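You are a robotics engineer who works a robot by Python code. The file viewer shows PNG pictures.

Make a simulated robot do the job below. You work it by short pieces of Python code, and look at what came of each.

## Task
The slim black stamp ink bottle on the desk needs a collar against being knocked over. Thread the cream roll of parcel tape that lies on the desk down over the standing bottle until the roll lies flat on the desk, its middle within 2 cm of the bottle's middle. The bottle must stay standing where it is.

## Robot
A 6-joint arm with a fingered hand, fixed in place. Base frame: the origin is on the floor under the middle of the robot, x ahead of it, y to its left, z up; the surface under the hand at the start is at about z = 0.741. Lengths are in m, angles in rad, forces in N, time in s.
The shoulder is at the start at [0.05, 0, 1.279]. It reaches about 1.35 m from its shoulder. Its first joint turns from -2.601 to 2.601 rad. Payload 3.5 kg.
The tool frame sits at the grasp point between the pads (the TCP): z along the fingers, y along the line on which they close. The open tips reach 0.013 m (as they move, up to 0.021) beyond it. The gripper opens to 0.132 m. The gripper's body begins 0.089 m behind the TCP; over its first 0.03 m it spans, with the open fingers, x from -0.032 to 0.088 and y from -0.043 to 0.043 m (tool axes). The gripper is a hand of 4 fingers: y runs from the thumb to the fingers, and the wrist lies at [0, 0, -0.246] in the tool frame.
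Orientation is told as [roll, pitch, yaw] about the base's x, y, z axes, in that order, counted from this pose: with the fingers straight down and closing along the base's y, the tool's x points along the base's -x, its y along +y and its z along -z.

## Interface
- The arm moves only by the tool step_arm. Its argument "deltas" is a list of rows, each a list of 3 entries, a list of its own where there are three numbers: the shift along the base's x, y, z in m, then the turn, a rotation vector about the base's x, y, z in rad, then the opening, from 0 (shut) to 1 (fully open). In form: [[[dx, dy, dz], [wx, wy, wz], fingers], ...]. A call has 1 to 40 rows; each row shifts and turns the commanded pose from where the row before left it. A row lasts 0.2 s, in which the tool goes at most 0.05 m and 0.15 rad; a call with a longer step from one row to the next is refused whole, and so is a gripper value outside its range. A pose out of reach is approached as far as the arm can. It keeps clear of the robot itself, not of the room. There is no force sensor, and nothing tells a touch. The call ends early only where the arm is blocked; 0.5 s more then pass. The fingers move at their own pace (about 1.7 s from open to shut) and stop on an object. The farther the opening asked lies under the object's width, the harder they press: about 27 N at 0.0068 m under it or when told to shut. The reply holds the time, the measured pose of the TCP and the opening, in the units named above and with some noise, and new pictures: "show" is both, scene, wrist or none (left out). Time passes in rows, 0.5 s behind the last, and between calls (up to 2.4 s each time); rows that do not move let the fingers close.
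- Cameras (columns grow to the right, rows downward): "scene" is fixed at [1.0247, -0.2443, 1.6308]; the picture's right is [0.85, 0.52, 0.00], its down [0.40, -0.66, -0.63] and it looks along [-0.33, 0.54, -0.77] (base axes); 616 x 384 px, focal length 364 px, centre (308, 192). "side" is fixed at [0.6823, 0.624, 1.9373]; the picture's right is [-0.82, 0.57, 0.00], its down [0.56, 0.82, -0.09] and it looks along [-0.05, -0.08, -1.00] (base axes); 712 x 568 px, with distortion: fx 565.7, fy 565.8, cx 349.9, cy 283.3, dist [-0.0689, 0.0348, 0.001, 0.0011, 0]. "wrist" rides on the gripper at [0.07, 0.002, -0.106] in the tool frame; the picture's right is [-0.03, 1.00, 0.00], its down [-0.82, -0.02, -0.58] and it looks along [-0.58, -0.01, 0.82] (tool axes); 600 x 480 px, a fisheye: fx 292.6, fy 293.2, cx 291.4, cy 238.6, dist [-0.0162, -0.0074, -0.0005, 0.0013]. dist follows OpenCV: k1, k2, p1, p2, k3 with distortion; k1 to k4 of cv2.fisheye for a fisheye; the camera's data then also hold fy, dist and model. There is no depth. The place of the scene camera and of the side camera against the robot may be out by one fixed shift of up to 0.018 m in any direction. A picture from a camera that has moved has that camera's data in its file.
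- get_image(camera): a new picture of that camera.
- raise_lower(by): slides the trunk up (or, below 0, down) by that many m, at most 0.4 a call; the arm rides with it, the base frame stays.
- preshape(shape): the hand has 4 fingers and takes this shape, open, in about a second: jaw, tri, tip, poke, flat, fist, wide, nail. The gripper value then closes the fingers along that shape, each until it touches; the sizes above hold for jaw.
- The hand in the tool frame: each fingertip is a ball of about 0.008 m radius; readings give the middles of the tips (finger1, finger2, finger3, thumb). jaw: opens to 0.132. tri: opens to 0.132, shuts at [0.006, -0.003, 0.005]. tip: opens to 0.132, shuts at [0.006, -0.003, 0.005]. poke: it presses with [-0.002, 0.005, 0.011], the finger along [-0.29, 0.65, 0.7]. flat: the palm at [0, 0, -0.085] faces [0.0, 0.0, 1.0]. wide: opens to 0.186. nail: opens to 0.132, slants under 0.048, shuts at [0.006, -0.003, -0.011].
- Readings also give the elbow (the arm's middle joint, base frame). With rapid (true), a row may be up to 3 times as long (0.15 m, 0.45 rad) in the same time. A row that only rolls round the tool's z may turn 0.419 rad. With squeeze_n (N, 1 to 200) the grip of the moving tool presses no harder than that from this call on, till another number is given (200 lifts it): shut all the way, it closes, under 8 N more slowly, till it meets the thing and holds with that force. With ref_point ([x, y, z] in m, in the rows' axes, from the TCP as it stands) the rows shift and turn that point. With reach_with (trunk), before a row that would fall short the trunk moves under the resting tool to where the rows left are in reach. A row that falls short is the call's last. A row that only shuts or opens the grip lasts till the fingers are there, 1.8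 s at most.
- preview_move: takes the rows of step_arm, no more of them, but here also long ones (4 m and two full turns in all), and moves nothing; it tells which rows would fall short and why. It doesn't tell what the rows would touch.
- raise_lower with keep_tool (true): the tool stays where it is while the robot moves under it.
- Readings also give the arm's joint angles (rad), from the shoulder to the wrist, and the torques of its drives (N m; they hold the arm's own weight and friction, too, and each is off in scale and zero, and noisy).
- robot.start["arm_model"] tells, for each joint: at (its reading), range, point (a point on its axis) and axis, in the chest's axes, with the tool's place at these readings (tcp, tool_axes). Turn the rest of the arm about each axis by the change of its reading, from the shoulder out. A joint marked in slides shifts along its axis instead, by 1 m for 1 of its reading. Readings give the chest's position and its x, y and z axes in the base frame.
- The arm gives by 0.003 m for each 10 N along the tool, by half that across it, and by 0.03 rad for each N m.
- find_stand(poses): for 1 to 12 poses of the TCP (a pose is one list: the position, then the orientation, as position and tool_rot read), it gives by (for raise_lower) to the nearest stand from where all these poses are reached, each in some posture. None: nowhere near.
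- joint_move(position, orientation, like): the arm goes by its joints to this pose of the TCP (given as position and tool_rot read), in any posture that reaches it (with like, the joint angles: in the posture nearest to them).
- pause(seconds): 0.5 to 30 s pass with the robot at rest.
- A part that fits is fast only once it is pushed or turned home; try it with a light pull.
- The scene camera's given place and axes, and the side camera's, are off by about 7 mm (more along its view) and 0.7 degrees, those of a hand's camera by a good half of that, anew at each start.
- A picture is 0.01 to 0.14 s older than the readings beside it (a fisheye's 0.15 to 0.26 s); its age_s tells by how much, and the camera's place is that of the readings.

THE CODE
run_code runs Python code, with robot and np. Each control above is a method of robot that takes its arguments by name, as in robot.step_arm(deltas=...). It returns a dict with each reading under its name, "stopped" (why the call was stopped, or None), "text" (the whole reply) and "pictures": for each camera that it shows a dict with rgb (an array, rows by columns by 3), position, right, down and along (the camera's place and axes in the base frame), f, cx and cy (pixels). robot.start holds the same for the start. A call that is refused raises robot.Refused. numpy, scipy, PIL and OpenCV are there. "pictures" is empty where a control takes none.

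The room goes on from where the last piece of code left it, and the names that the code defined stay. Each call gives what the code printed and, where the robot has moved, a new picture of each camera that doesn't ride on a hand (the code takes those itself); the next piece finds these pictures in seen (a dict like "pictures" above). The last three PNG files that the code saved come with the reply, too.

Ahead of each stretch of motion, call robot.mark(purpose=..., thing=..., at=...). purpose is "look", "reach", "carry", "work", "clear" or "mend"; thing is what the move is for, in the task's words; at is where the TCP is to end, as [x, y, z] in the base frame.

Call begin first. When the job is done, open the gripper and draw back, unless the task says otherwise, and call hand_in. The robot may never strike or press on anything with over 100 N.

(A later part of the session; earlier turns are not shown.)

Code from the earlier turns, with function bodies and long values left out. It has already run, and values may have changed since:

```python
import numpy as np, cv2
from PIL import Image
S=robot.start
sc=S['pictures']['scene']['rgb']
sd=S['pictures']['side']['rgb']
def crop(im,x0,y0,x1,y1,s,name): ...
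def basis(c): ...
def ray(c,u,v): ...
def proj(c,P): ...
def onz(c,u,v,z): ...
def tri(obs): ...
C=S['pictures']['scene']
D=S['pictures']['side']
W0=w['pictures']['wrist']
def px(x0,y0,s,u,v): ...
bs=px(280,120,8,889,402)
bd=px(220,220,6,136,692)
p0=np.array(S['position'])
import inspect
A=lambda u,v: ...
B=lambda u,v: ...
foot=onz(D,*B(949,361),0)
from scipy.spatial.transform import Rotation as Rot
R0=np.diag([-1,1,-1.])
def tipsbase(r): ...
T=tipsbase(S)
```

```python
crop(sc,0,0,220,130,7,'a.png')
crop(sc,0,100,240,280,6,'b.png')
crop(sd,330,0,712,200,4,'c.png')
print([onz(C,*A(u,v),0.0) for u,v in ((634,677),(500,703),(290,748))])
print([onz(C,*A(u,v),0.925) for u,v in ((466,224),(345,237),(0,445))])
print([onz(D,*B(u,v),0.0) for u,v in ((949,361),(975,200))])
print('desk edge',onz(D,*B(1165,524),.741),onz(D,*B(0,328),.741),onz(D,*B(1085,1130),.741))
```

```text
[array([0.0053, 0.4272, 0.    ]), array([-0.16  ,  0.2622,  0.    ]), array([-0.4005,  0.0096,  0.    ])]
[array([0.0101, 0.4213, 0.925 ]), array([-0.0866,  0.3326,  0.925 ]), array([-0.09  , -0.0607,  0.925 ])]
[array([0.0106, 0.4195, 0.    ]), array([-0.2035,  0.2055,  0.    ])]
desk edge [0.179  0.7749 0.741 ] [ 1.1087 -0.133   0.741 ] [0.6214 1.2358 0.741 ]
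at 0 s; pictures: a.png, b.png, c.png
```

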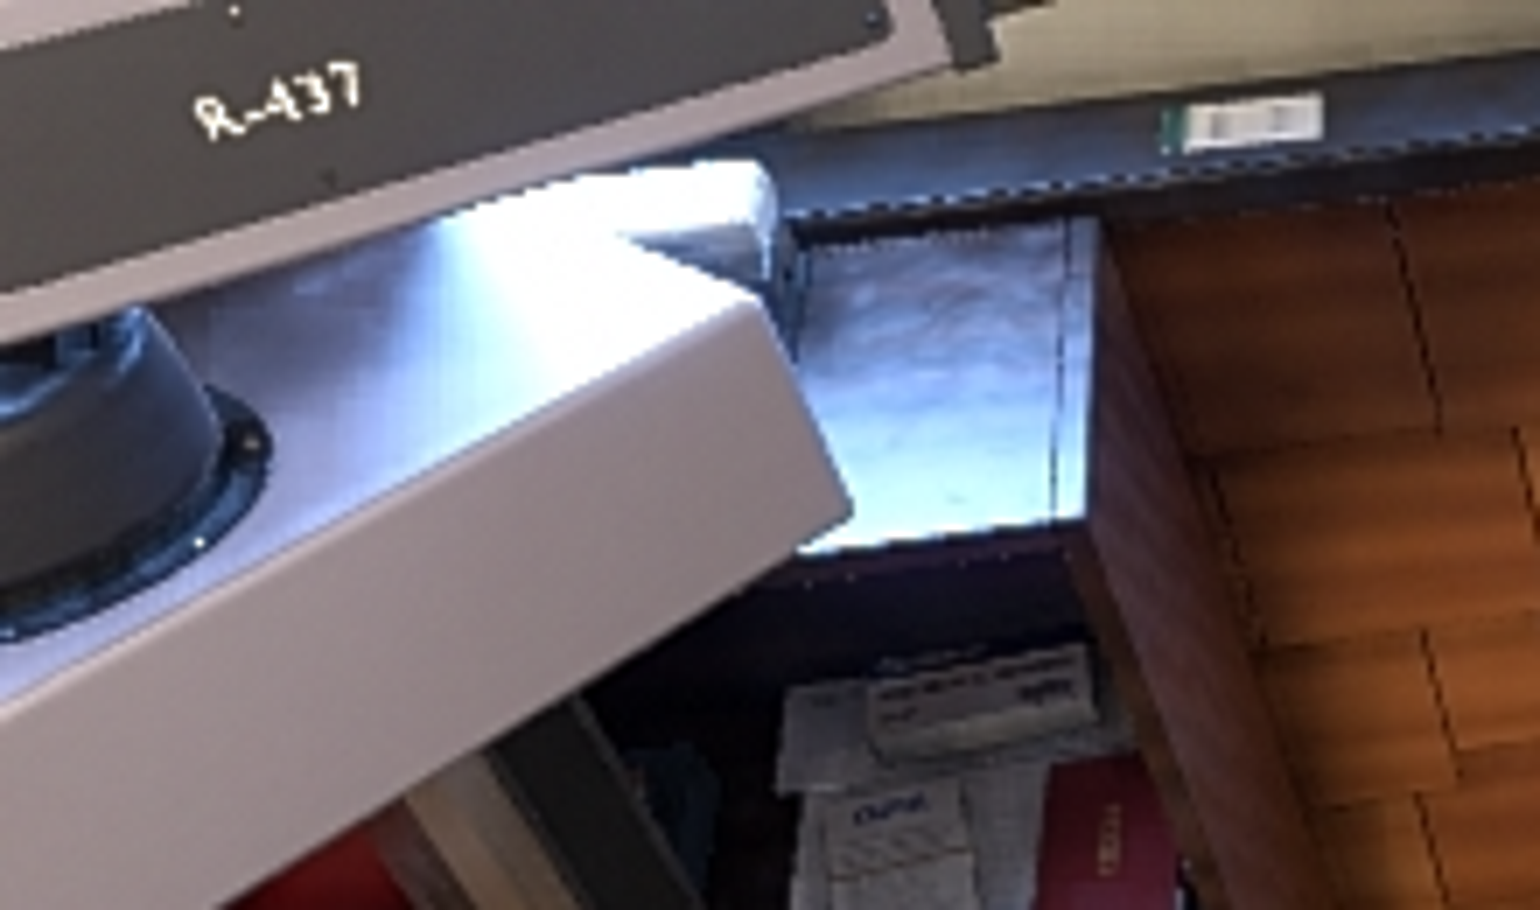

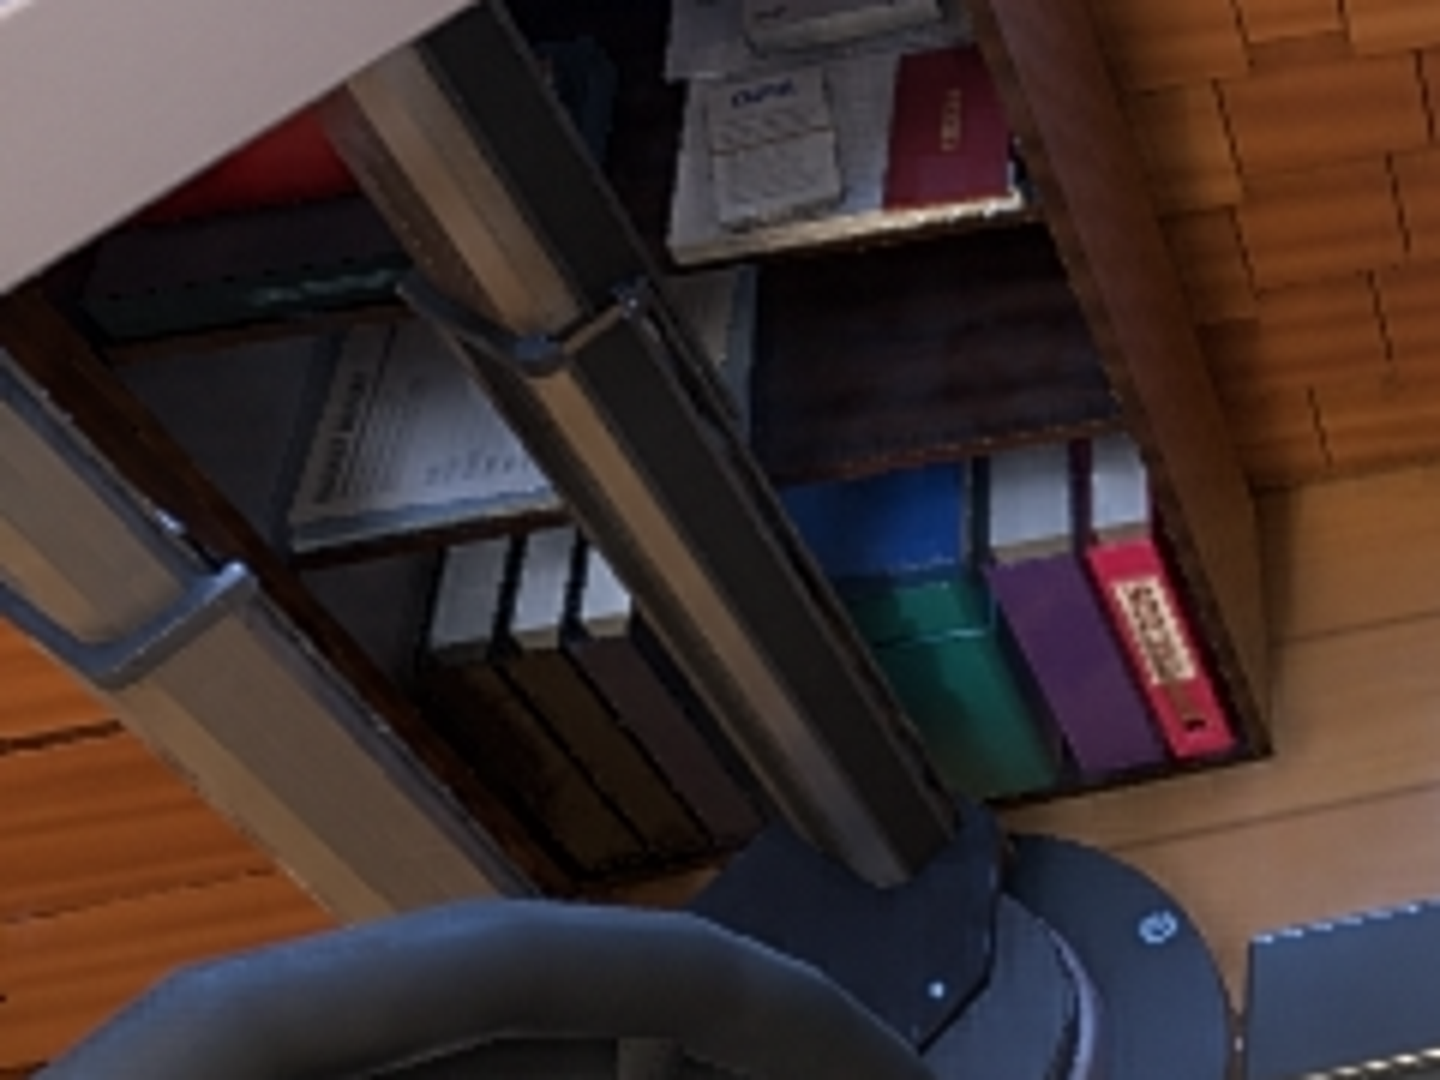

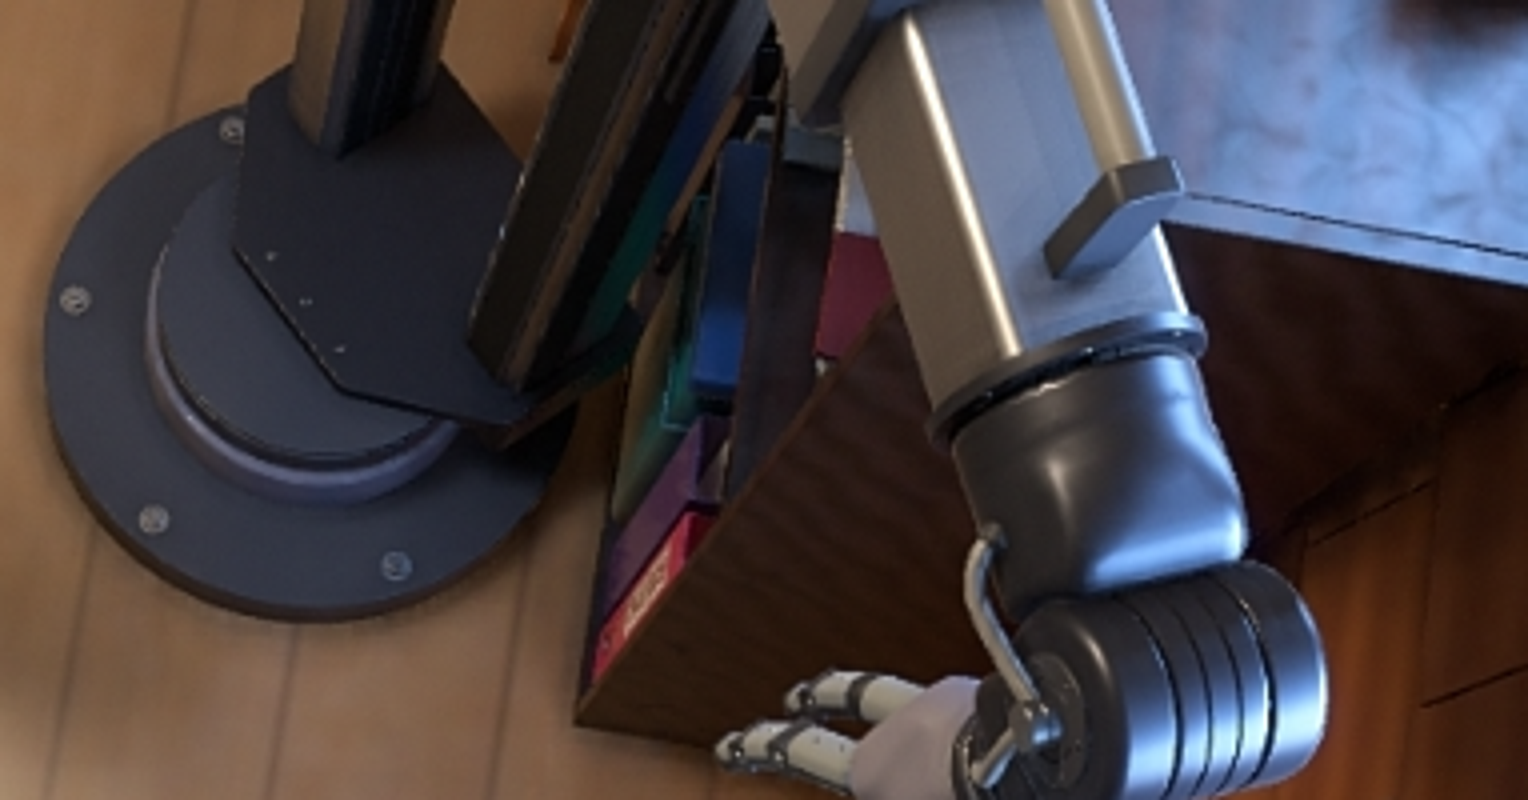

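```python
from scipy.optimize import least_squares
from scipy.ndimage import map_coordinates
def circ(c,r,z,n=90):
    a=np.linspace(0,2*np.pi,n,endpoint=False)
    return np.c_[c[0]+r*np.cos(a),c[1]+r*np.sin(a),np.full(n,z)]
def overlay(cam,curves,box,s,name):
    x0,y0,x1,y1=box
    im=np.array(Image.fromarray(cam['rgb'][y0:y1,x0:x1]).resize(((x1-x0)*s,(y1-y0)*s),Image.BICUBIC))
    for P,col in curves:
        for u,v in proj(cam,P):
            cv2.circle(im,(int(round((u-x0+.5)*s-.5)),int(round((v-y0+.5)*s-.5))),1,col,-1)
    Image.fromarray(im).save(name)
def fitcirc(cam,pts,z):
    P=np.array([onz(cam,u,v,z) for u,v in pts])[:,:2]
    r=least_squares(lambda x:np.hypot(*(P-x[:2]).T)-x[2],[*P.mean(0),.04])
    return r.x,np.abs(r.fun).max()
q=lambda u,v:px(170,210,6,u,v)
outer=[q(*p) for p in ((108,320),(150,232),(270,200),(400,235),(487,380),(440,465),(320,498),(170,432))]
inner=[q(*p) for p in ((163,335),(195,270),(275,247),(375,280),(428,370),(400,432),(315,457),(200,410))]
for z in (.784,.789,.794): print(z,fitcirc(W0,outer,z),fitcirc(W0,inner,z))
print('bottle',onz(W0,*q(393,843),.741),onz(W0,*q(362,1072),.844))
print(tri([(W0,*q(362,1072)),(C,*bs),(D,*bd)]))
rc=np.array([.543,.529]);bc=np.array([.853,.502])
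def model(rc,bc,zr=.741,zd=.741):
    return [(circ(rc,.052,zr+.048),(255,0,0)),(circ(rc,.037,zr+.048),(255,0,0)),(circ(rc,.052,zr),(0,255,0)),(circ(rc,.037,zr),(0,255,0)),(circ(bc,.016,zd,30),(0,255,0)),(circ(bc,.008,zd+.103,20),(255,0,0))]
overlay(W0,model(rc,bc),(170,210,290,410),6,'c.png')
overlay(C,model(rc,bc),(280,120,410,210),8,'a.png')
overlay(D,model(rc,bc),(220,220,420,360),6,'b.png')
```

```text
0.784 (array([0.5357, 0.5095, 0.0541]), np.float64(0.0013566650014218279)) (array([0.5356, 0.509 , 0.038 ]), np.float64(0.0005636502185301581))
0.789 (array([0.5313, 0.5113, 0.0533]), np.float64(0.0013375408831437507)) (array([0.5312, 0.5108, 0.0375]), np.float64(0.000555704768209625))
0.794 (array([0.5269, 0.5131, 0.0526]), np.float64(0.0013184167648697329)) (array([0.5269, 0.5126, 0.037 ]), np.float64(0.0005477593178476944))
bottle [0.8448 0.48   0.741 ] [0.8582 0.4769 0.844 ]
(array([0.8511, 0.4932, 0.8501]), [array([5.9, 1.4]), array([-2. ,  0.6]), array([-3.3, -4.2])])
at 0 s; pictures: c.png, a.png, b.png
```

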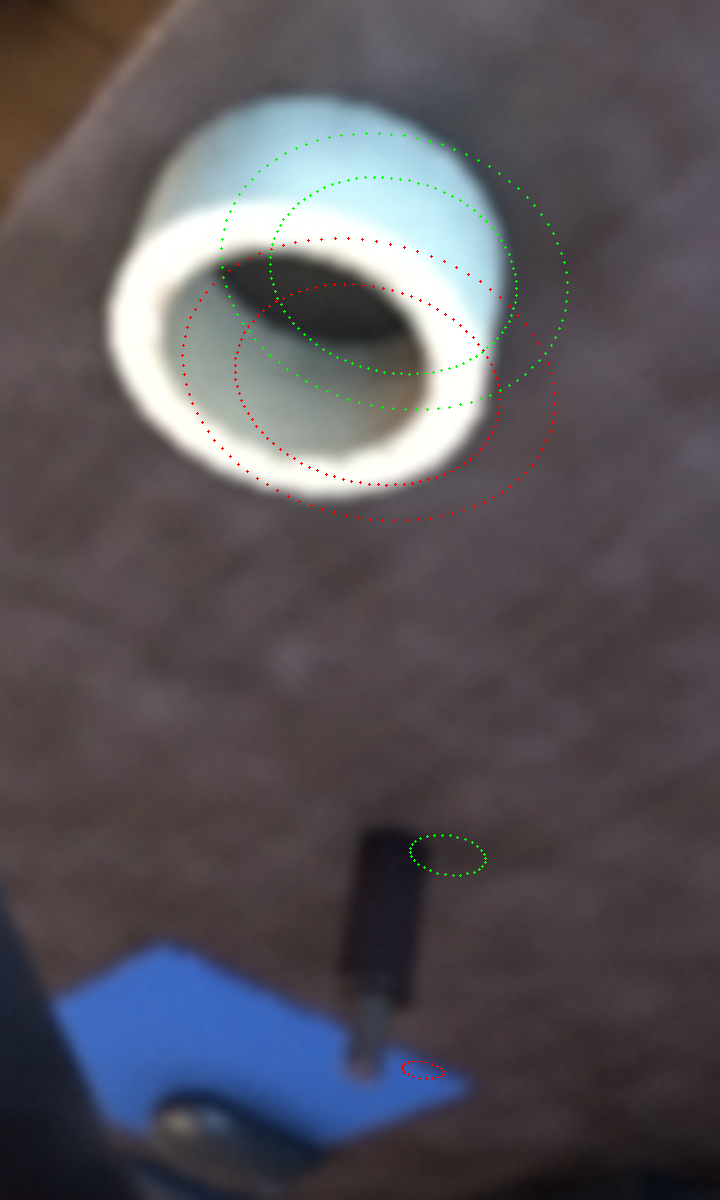

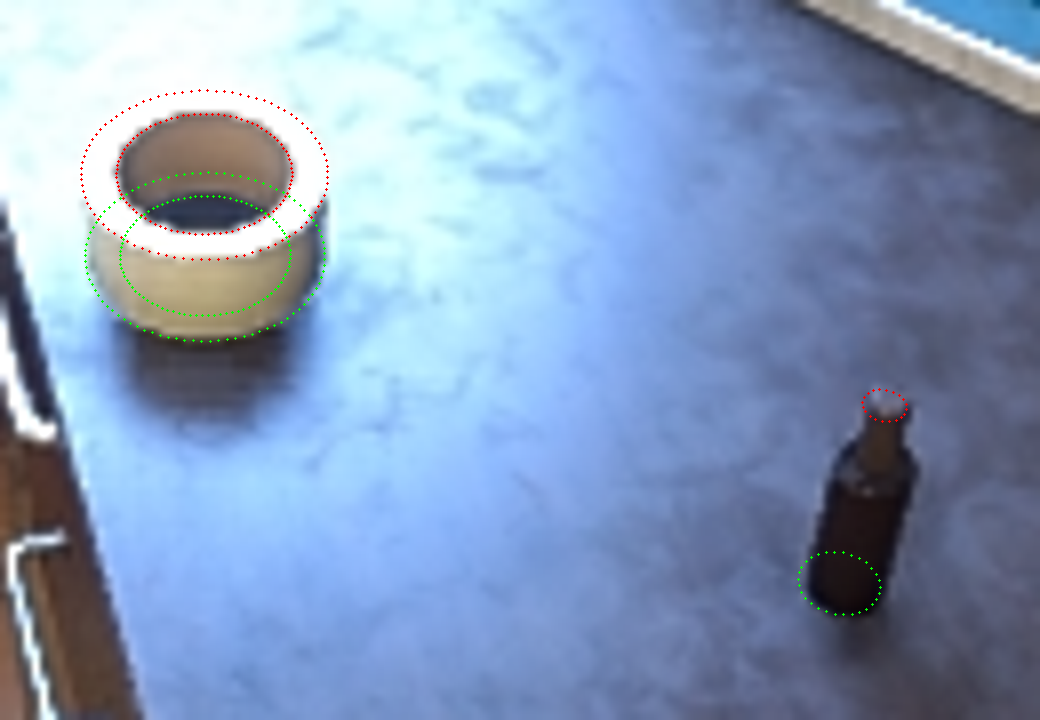

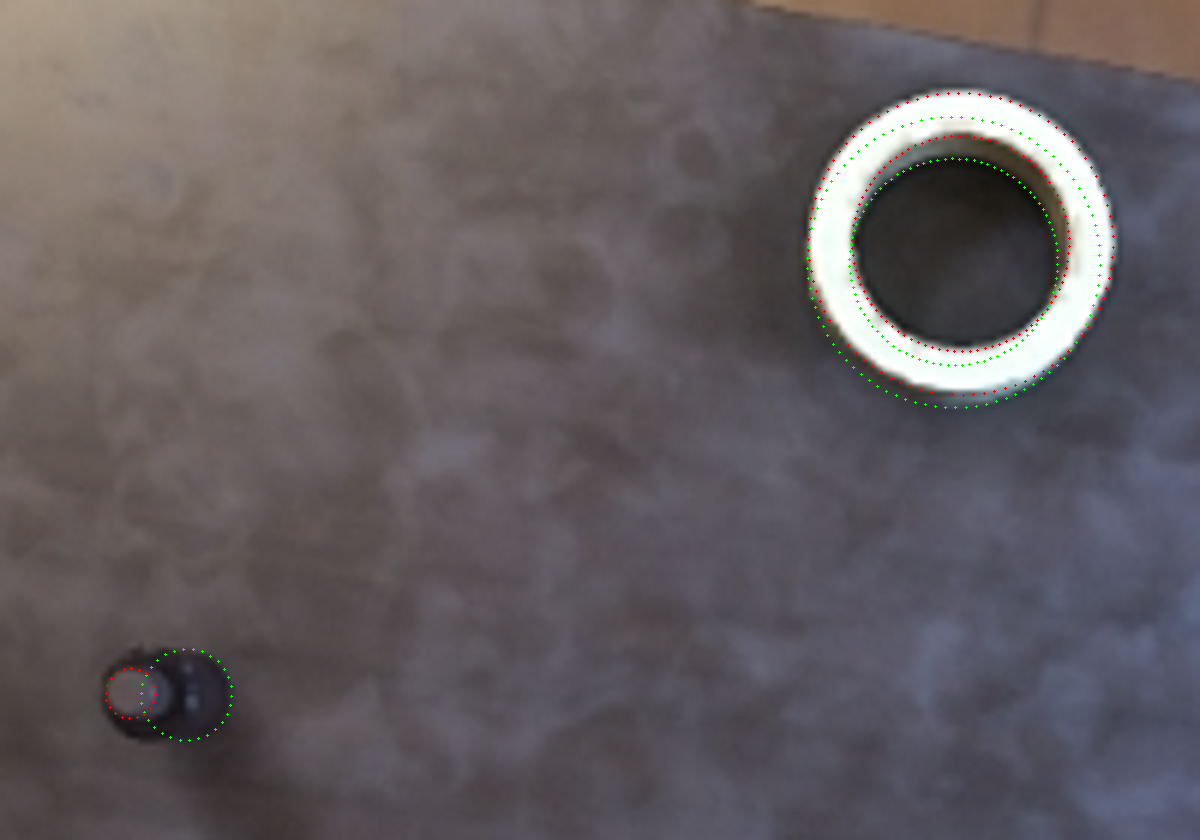

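```python
def rows_to(d,g,vmax=0.045,n=None):
    d=np.array(d,float);L=np.linalg.norm(d)
    if n is None: n=max(2,int(np.ceil(L*np.pi/2/vmax)))
    s=(1-np.cos(np.linspace(0,np.pi,n+1)))/2
    return [[list(map(float,d*k)),[0,0,0],g] for k in np.diff(s)]
cur=np.array(S['position'])
tgt=np.array([0.533,0.514,cur[2]])
robot.mark(purpose='reach',thing='cream roll of parcel tape',at=[0.533,0.514,0.777])
r1=robot.step_arm(deltas=rows_to(tgt-cur,1.0))
print(r1['text'])
W1=robot.get_image(camera='wrist')['pictures']['wrist']
Image.fromarray(W1['rgb']).resize((1200,960),Image.BICUBIC).save('c.png')
```

```text
t: 2.5
position: [0.5311, 0.5131, 1.0324]
tool_rot: [0.001, 0.001, 0.002]
gripper_width: 0.1318
shape: jaw
fingertips: [[0.0178, 0.0737, 0.0054], [-0.0178, 0.0737, 0.0051], [-0.018, -0.0739, 0.0055], [0.0177, -0.0744, 0.0051]]
joint angles: [-0.817, 0.0, 0.112, 0.112, 0.0, -1.571, -0.754]
joint torques: [-0.47, 0.05, -0.32, -0.29, -0.07, 0.04, 0.05]
elbow: [0.4626, 0.4408, 1.2809]
joints allow a turn about the tool's z of: [3.665, -2.094]
trunk travel left (down, up): [-0.944, 0.026]
chest position: [-0.0007, -0.001, 1.2793]
chest axes: [[1.0, 0.0, 0.0], [0.0, 1.0, 0.0], [0.0, 0.0, 1.0]]
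at 3 s; pictures: scene, side, c.png
```

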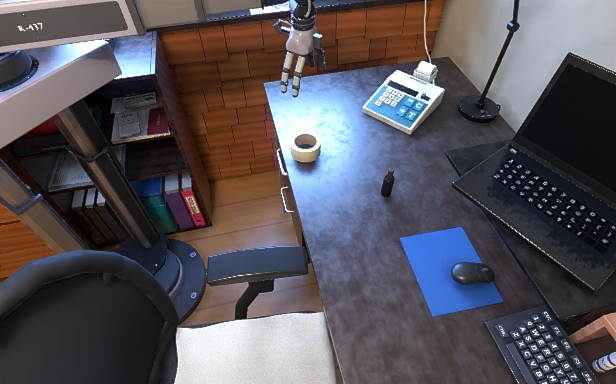

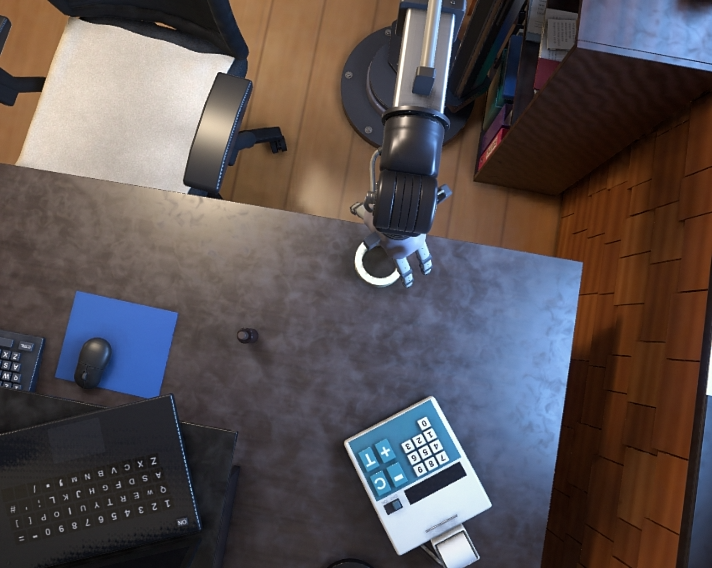

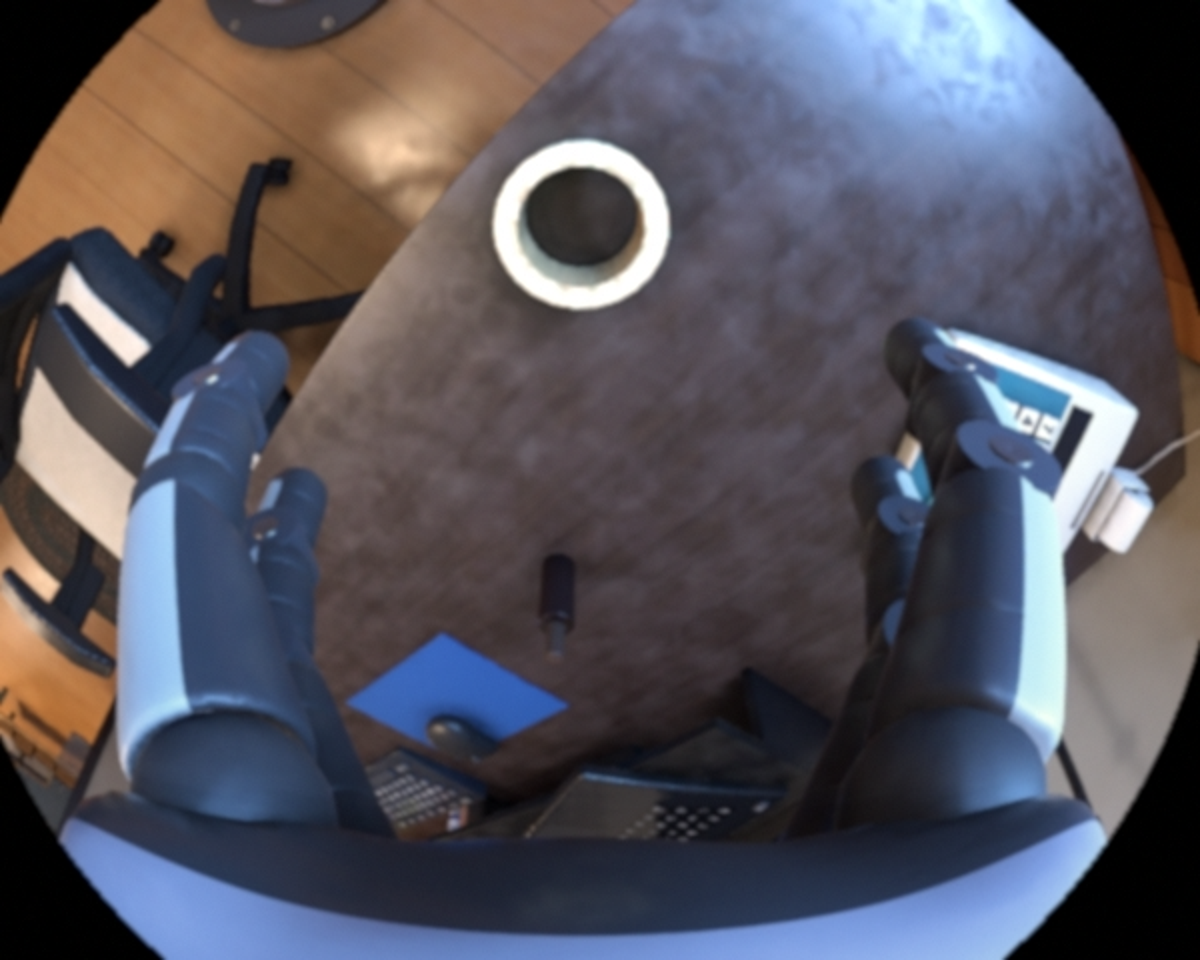

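```python
def edges(cam,c,r,z,sign,n=72,span=0.006,chan=None):
    g=cam['rgb'].astype(float).mean(2)
    out=[]
    for a in np.linspace(0,2*np.pi,n,endpoint=False):
        rr=np.linspace(r-span,r+span,61)
        P=np.c_[c[0]+rr*np.cos(a),c[1]+rr*np.sin(a),np.full(61,z)]
        uv=proj(cam,P); v=map_coordinates(g,[uv[:,1],uv[:,0]],order=3)
        d=np.gradient(v)*sign; i=d.argmax()
        if 2<i<58: out.append(uv[i])
    return np.array(out)
def fitc(cam,pts,z):
    P=np.array([onz(cam,u,v,z) for u,v in pts])[:,:2]
    r=least_squares(lambda x:np.hypot(*(P-x[:2]).T)-x[2],[*P.mean(0),.04],loss='soft_l1',f_scale=.0005)
    return r.x
c1=onz(W1,*B(581,225),.789);print(c1)
E={}
for nm,cam,c in (('W0',W0,(.5313,.5113)),('W1',W1,c1)):
    E[nm]=(edges(cam,c,.053,.789,-1),edges(cam,c,.0375,.789,1))
    for z in (.784,.789,.794): print(nm,z,fitc(cam,E[nm][0],z),fitc(cam,E[nm][1],z))
crop(W1['rgb'],240,260,320,345,10,'a.png')
overlay(W1,model(fitc(W1,E['W1'][0],.789),(.845,.48)),(230,50,350,345),4,'b.png')
crop(seen['scene']['rgb'],0,0,340,130,5,'c.png')
print({a:b for a,b in W1.items() if a!='rgb'})
```

```text
[0.5281 0.5127 0.789 ]
W0 0.784 [0.5355 0.5091 0.054 ] [0.5363 0.5083 0.038 ]
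W0 0.789 [0.5311 0.5109 0.0532] [0.5319 0.5101 0.0374]
W0 0.794 [0.5268 0.5127 0.0525] [0.5276 0.5119 0.0369]
W1 0.784 [0.5299 0.5125 0.0535] [0.5306 0.5123 0.0382]
W1 0.789 [0.529  0.5126 0.0528] [0.5297 0.5124 0.0376]
W1 0.794 [0.5281 0.5126 0.052 ] [0.5287 0.5124 0.0371]
{'position': array([0.4635, 0.516 , 1.1392]), 'right': array([ 0.0264,  0.9997, -0.0007]), 'down': array([ 0.8164, -0.0212,  0.5769]), 'along': array([ 0.5767, -0.0158, -0.8168]), 'f': 292.6, 'cx': 291.4, 'cy': 238.6, 'fy': 293.2, 'dist': array([-0.0162, -0.0074, -0.0005,  0.0013]), 'model': 'fisheye', 'age_s': 0.181}
at 3 s; pictures: a.png, b.png, c.png
```

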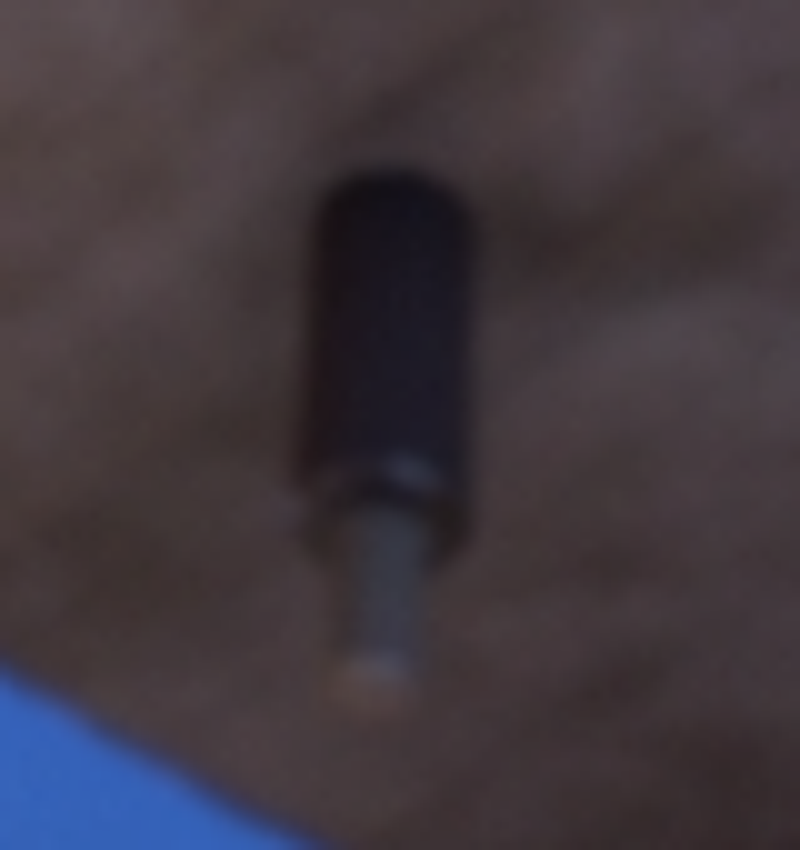

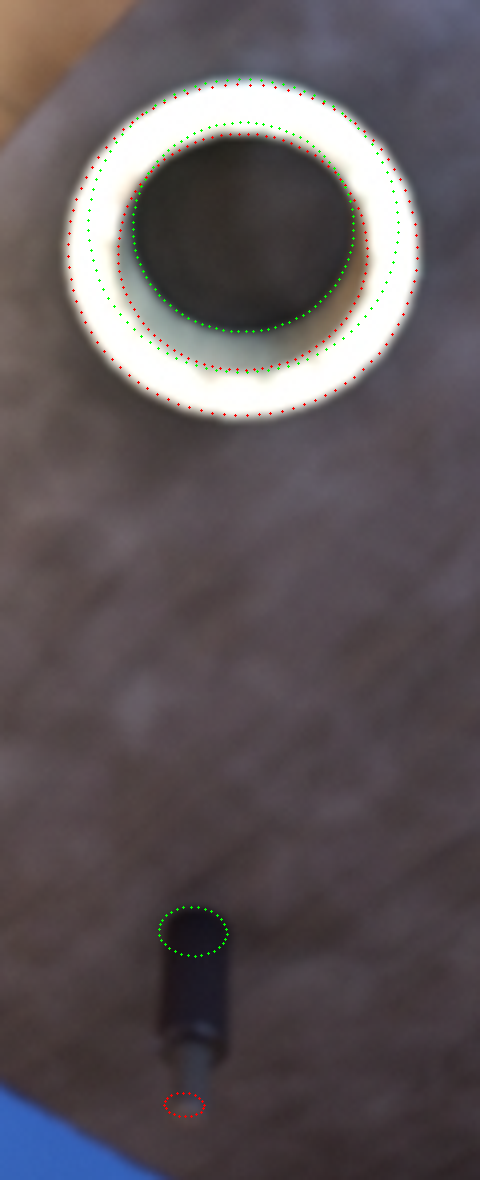

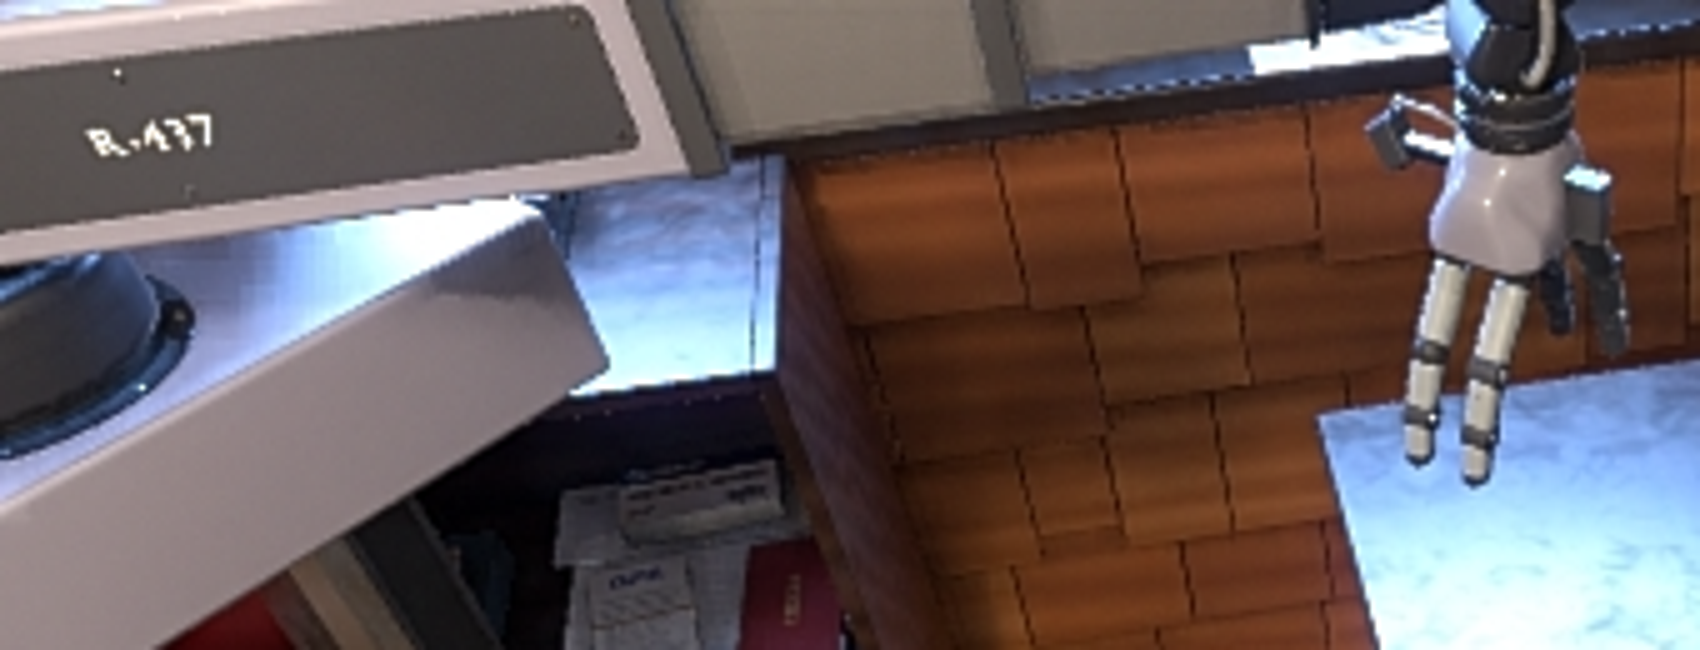

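```python
r2=robot.raise_lower(by=-0.135)
print(r2['text'])
W2=robot.get_image(camera='wrist')['pictures']['wrist']
Image.fromarray(W2['rgb']).resize((1200,960),Image.BICUBIC).save('c.png')
E['W2']=(edges(W2,(.530,.5125),.053,.791,-1),edges(W2,(.530,.5125),.0375,.791,1))
for z in (.784,.789,.794): print(z,fitc(W2,E['W2'][0],z),fitc(W2,E['W2'][1],z))
C2=robot.get_image(camera='scene')['pictures']['scene']
crop(C2['rgb'],0,0,340,200,5,'a.png')
```

```text
t: 4.6
position: [0.5325, 0.5138, 0.8977]
tool_rot: [0.001, 0.001, 0.002]
gripper_width: 0.1318
shape: jaw
fingertips: [[0.0178, 0.0737, 0.0054], [-0.0178, 0.0737, 0.0051], [-0.018, -0.0739, 0.0055], [0.0177, -0.0744, 0.0051]]
joint angles: [-0.817, 0.0, 0.112, 0.112, 0.0, -1.571, -0.754]
joint torques: [0.21, 0.02, -0.07, -0.02, 0.02, -0.02, -0.01]
elbow: [0.4647, 0.4383, 1.1468]
trunk travel left (down, up): [-0.809, 0.161]
chest position: [0.0011, -0.0001, 1.1445]
chest axes: [[1.0, 0.0, 0.0], [0.0, 1.0, 0.0], [0.0, 0.0, 1.0]]
0.784 [0.5312 0.5119 0.0546] [0.5319 0.5117 0.0393]
0.789 [0.5297 0.512  0.0534] [0.5303 0.5118 0.0384]
0.794 [0.5281 0.5121 0.0522] [0.5288 0.5119 0.0375]
at 5 s; pictures: scene, side, c.png, a.png
```

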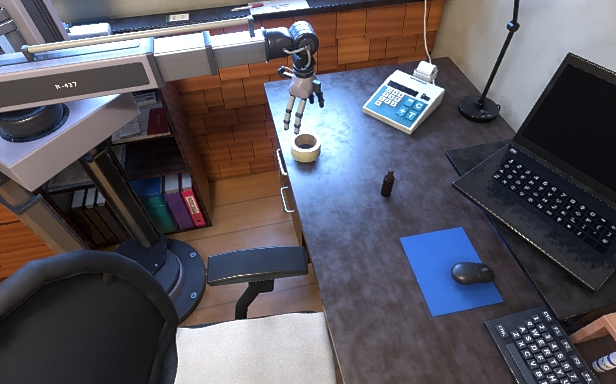

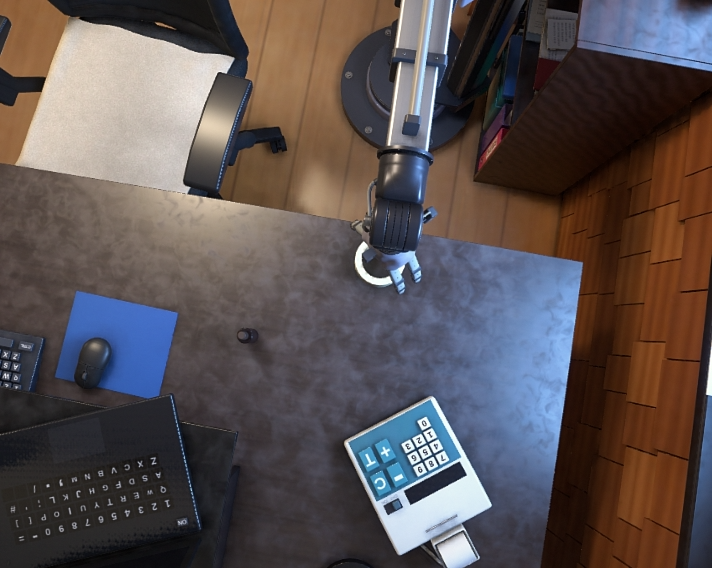

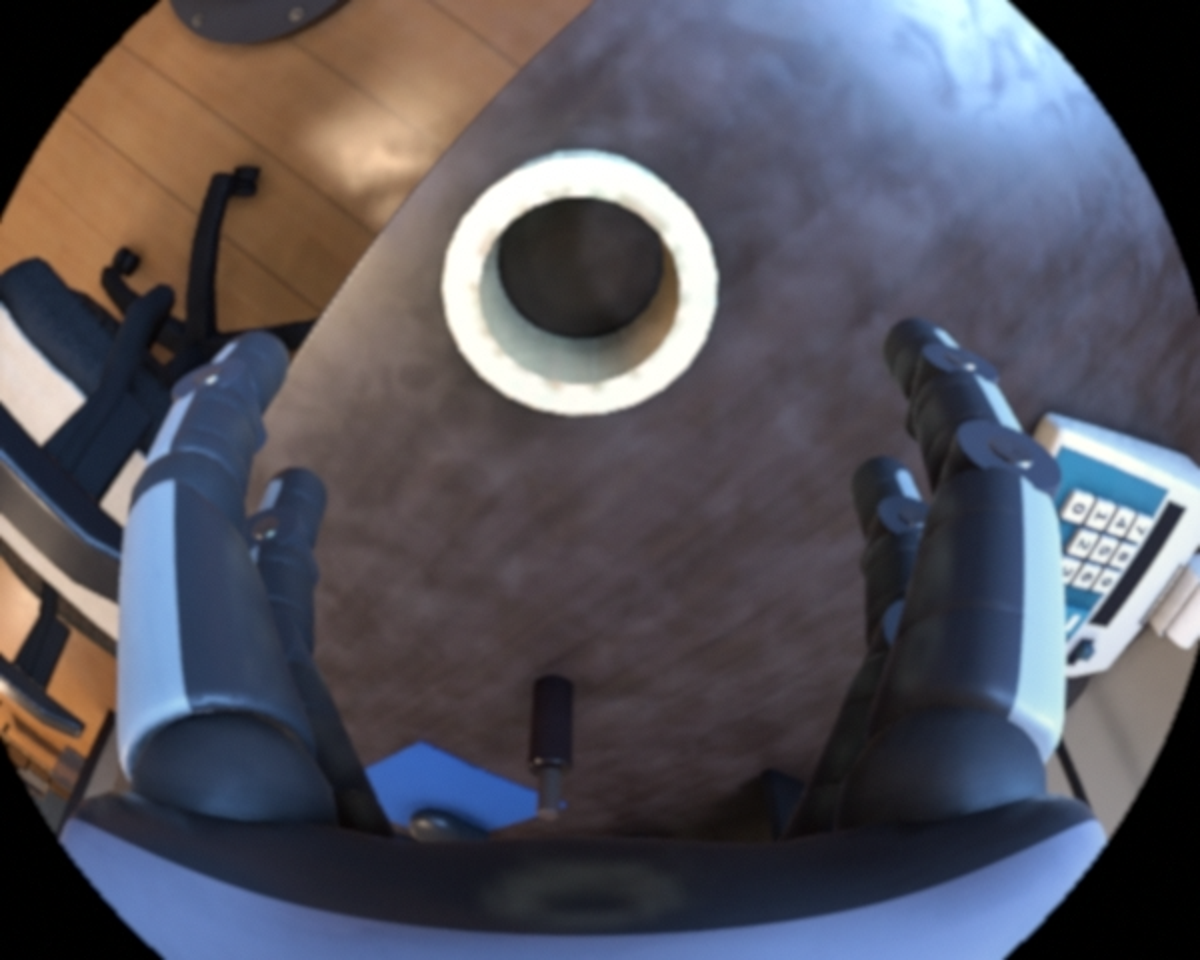

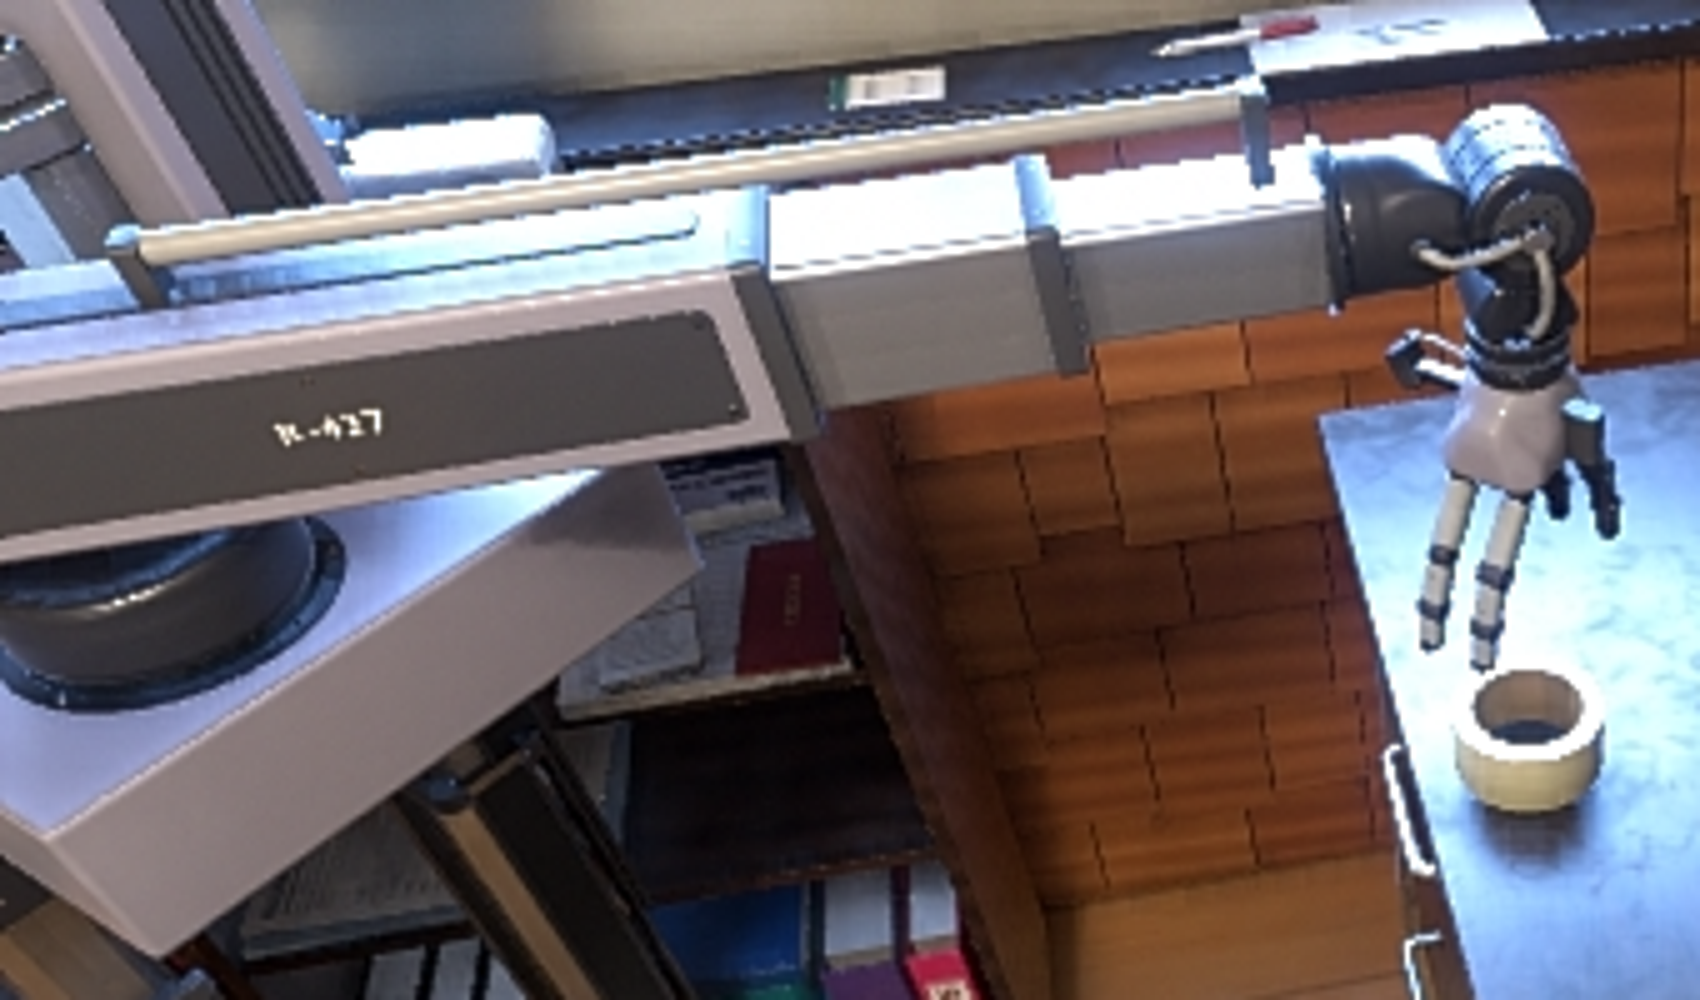

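```python
Cs=dict(C);Cs['position']=C['position']+[0,0,0.135]
print('carriage left bottom corner at start height',tri([(C,*px(0,0,7,851,512)),(Cs,*px(0,0,5,702,563))]))
P=tri([(C,*px(0,0,7,851,512)),(Cs,*px(0,0,5,702,563))])[0]
print('right bottom',onz(C,*px(0,0,5,155,958),P[2]-.135))
crop(W2['rgb'],240,325,320,425,10,'a.png')
bt=[(W0,*q(362,1072)),(W1,*px(240,260,10,378,685)),(W2,*B(547,814))]
print('bottle top',tri(bt))
def res(x):
    out=[]
    for nm,cam in (('W0',W0),('W1',W1),('W2',W2)):
        for k in (0,1):
            P=np.array([onz(cam,u,v,x[2]) for u,v in E[nm][k]])[:,:2]
            out+=list(np.hypot(*(P-x[:2]).T)-x[3+k])
    return out
print(least_squares(res,[.53,.512,.79,.052,.037],loss='soft_l1',f_scale=.0005).x)
overlay(W2,model((.529,.512),(.845,.481),zr=.744,zd=.744),(210,60,370,425),4,'b.png')
```

```text
carriage left bottom corner at start height (array([0.1351, 0.2435, 1.0702]), [array([ 0.5, -0.2]), array([-0.5,  0.2])])
right bottom [ 0.1413 -0.1118  0.9352]
bottle top (array([0.8341, 0.4829, 0.8567]), [array([-0.2,  0.5]), array([-0.6, -0.2]), array([ 0.9, -0.8])])
[0.5286 0.5121 0.7928 0.0524 0.0373]
at 5 s; pictures: a.png, b.png
```

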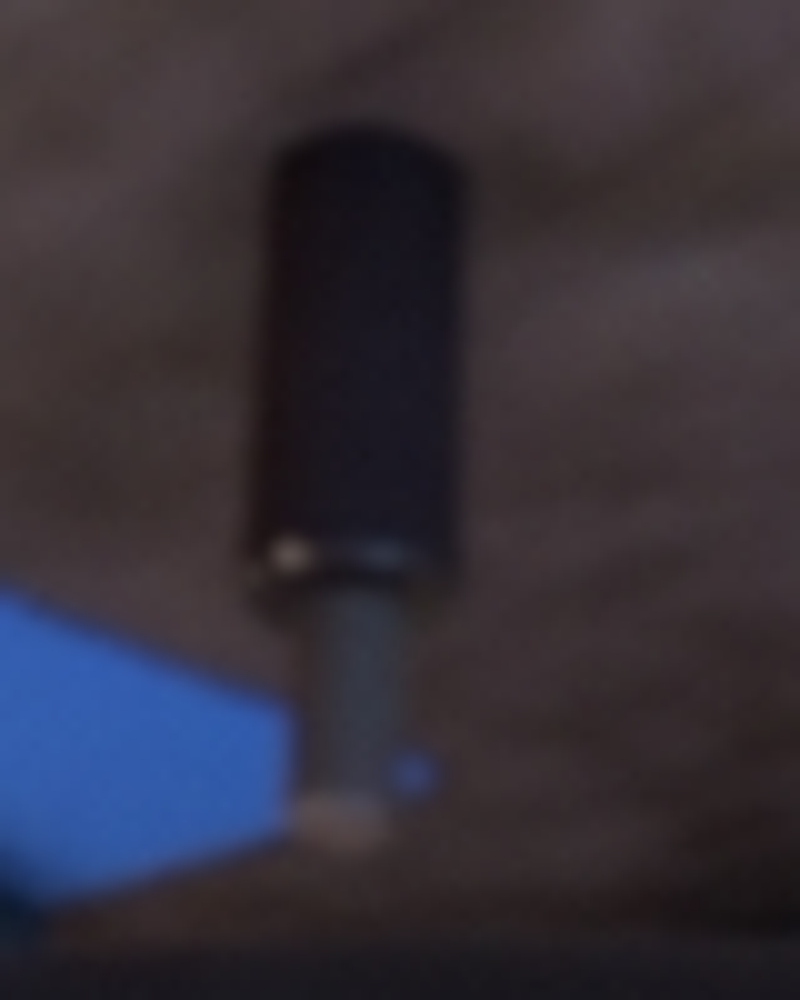

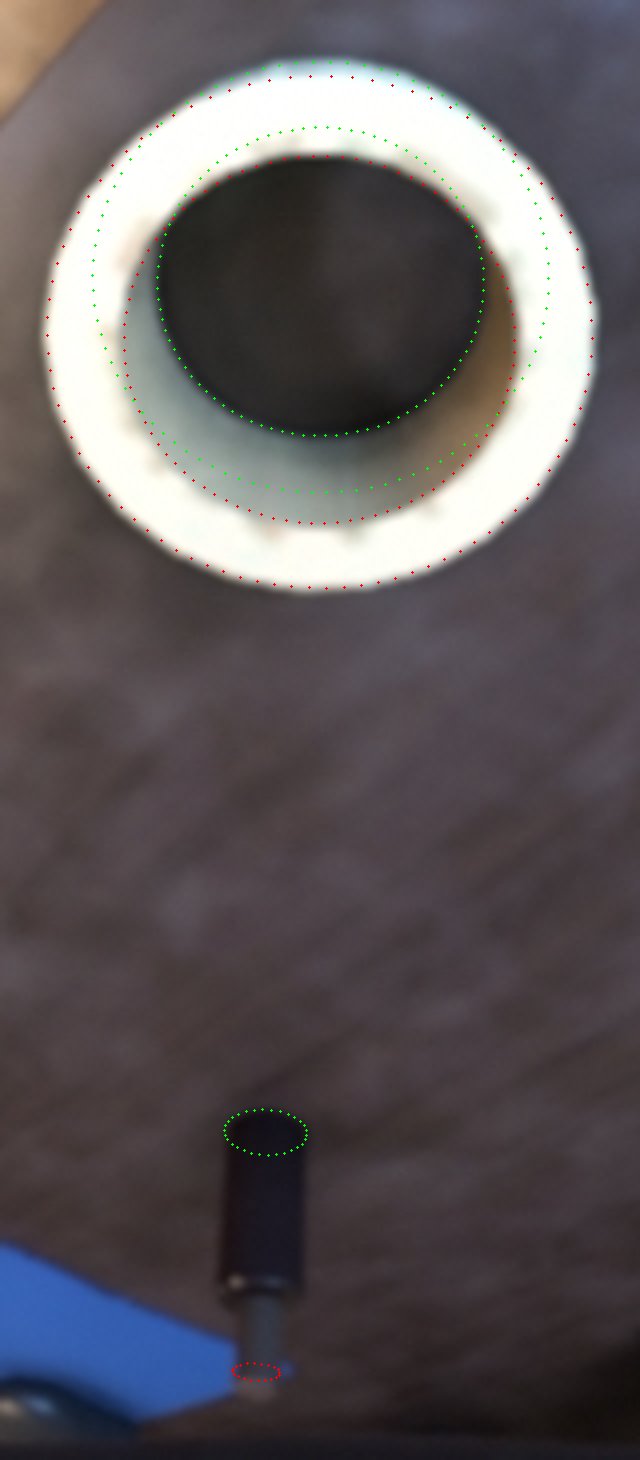

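```python
robot.mark(purpose='reach',thing='cream roll of parcel tape',at=[0.532,0.513,0.782])
r3=robot.raise_lower(by=-0.116)
print(r3['text'])
W3=robot.get_image(camera='wrist')['pictures']['wrist']
Image.fromarray(W3['rgb']).resize((1200,960),Image.BICUBIC).save('c.png')
E['W3']=(edges(W3,(.529,.512),.0525,.7925,-1,span=.004),edges(W3,(.529,.512),.0375,.7925,1,span=.004))
for z in (.789,.792,.795): print(z,fitc(W3,E['W3'][0],z),fitc(W3,E['W3'][1],z))
C3=robot.get_image(camera='scene')['pictures']['scene']
crop(C3['rgb'],260,70,410,210,7,'a.png')
```

```text
t: 6.3
position: [0.5312, 0.5125, 0.7798]
tool_rot: [0.001, 0.001, 0.002]
gripper_width: 0.1318
shape: jaw
fingertips: [[0.0178, 0.0737, 0.0054], [-0.0178, 0.0737, 0.0051], [-0.018, -0.0739, 0.0055], [0.0177, -0.0744, 0.0051]]
joint angles: [-0.817, 0.0, 0.112, 0.112, 0.0, -1.571, -0.752]
joint torques: [-0.08, 0.0, 0.01, 0.03, 0.0, -0.05, 0.0]
elbow: [0.4617, 0.4426, 1.0277]
trunk travel left (down, up): [-0.693, 0.277]
chest position: [-0.0006, -0.0003, 1.0274]
chest axes: [[1.0, 0.0, -0.0001], [0.0, 1.0, -0.0002], [0.0001, 0.0002, 1.0]]
0.789 [0.5324 0.5111 0.0544] [0.5292 0.5123 0.0378]
0.792 [0.5302 0.5112 0.0528] [0.5272 0.5124 0.0366]
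0.795 [0.5281 0.5114 0.0511] [0.5251 0.5125 0.0354]
at 6 s; pictures: scene, side, c.png, a.png
```

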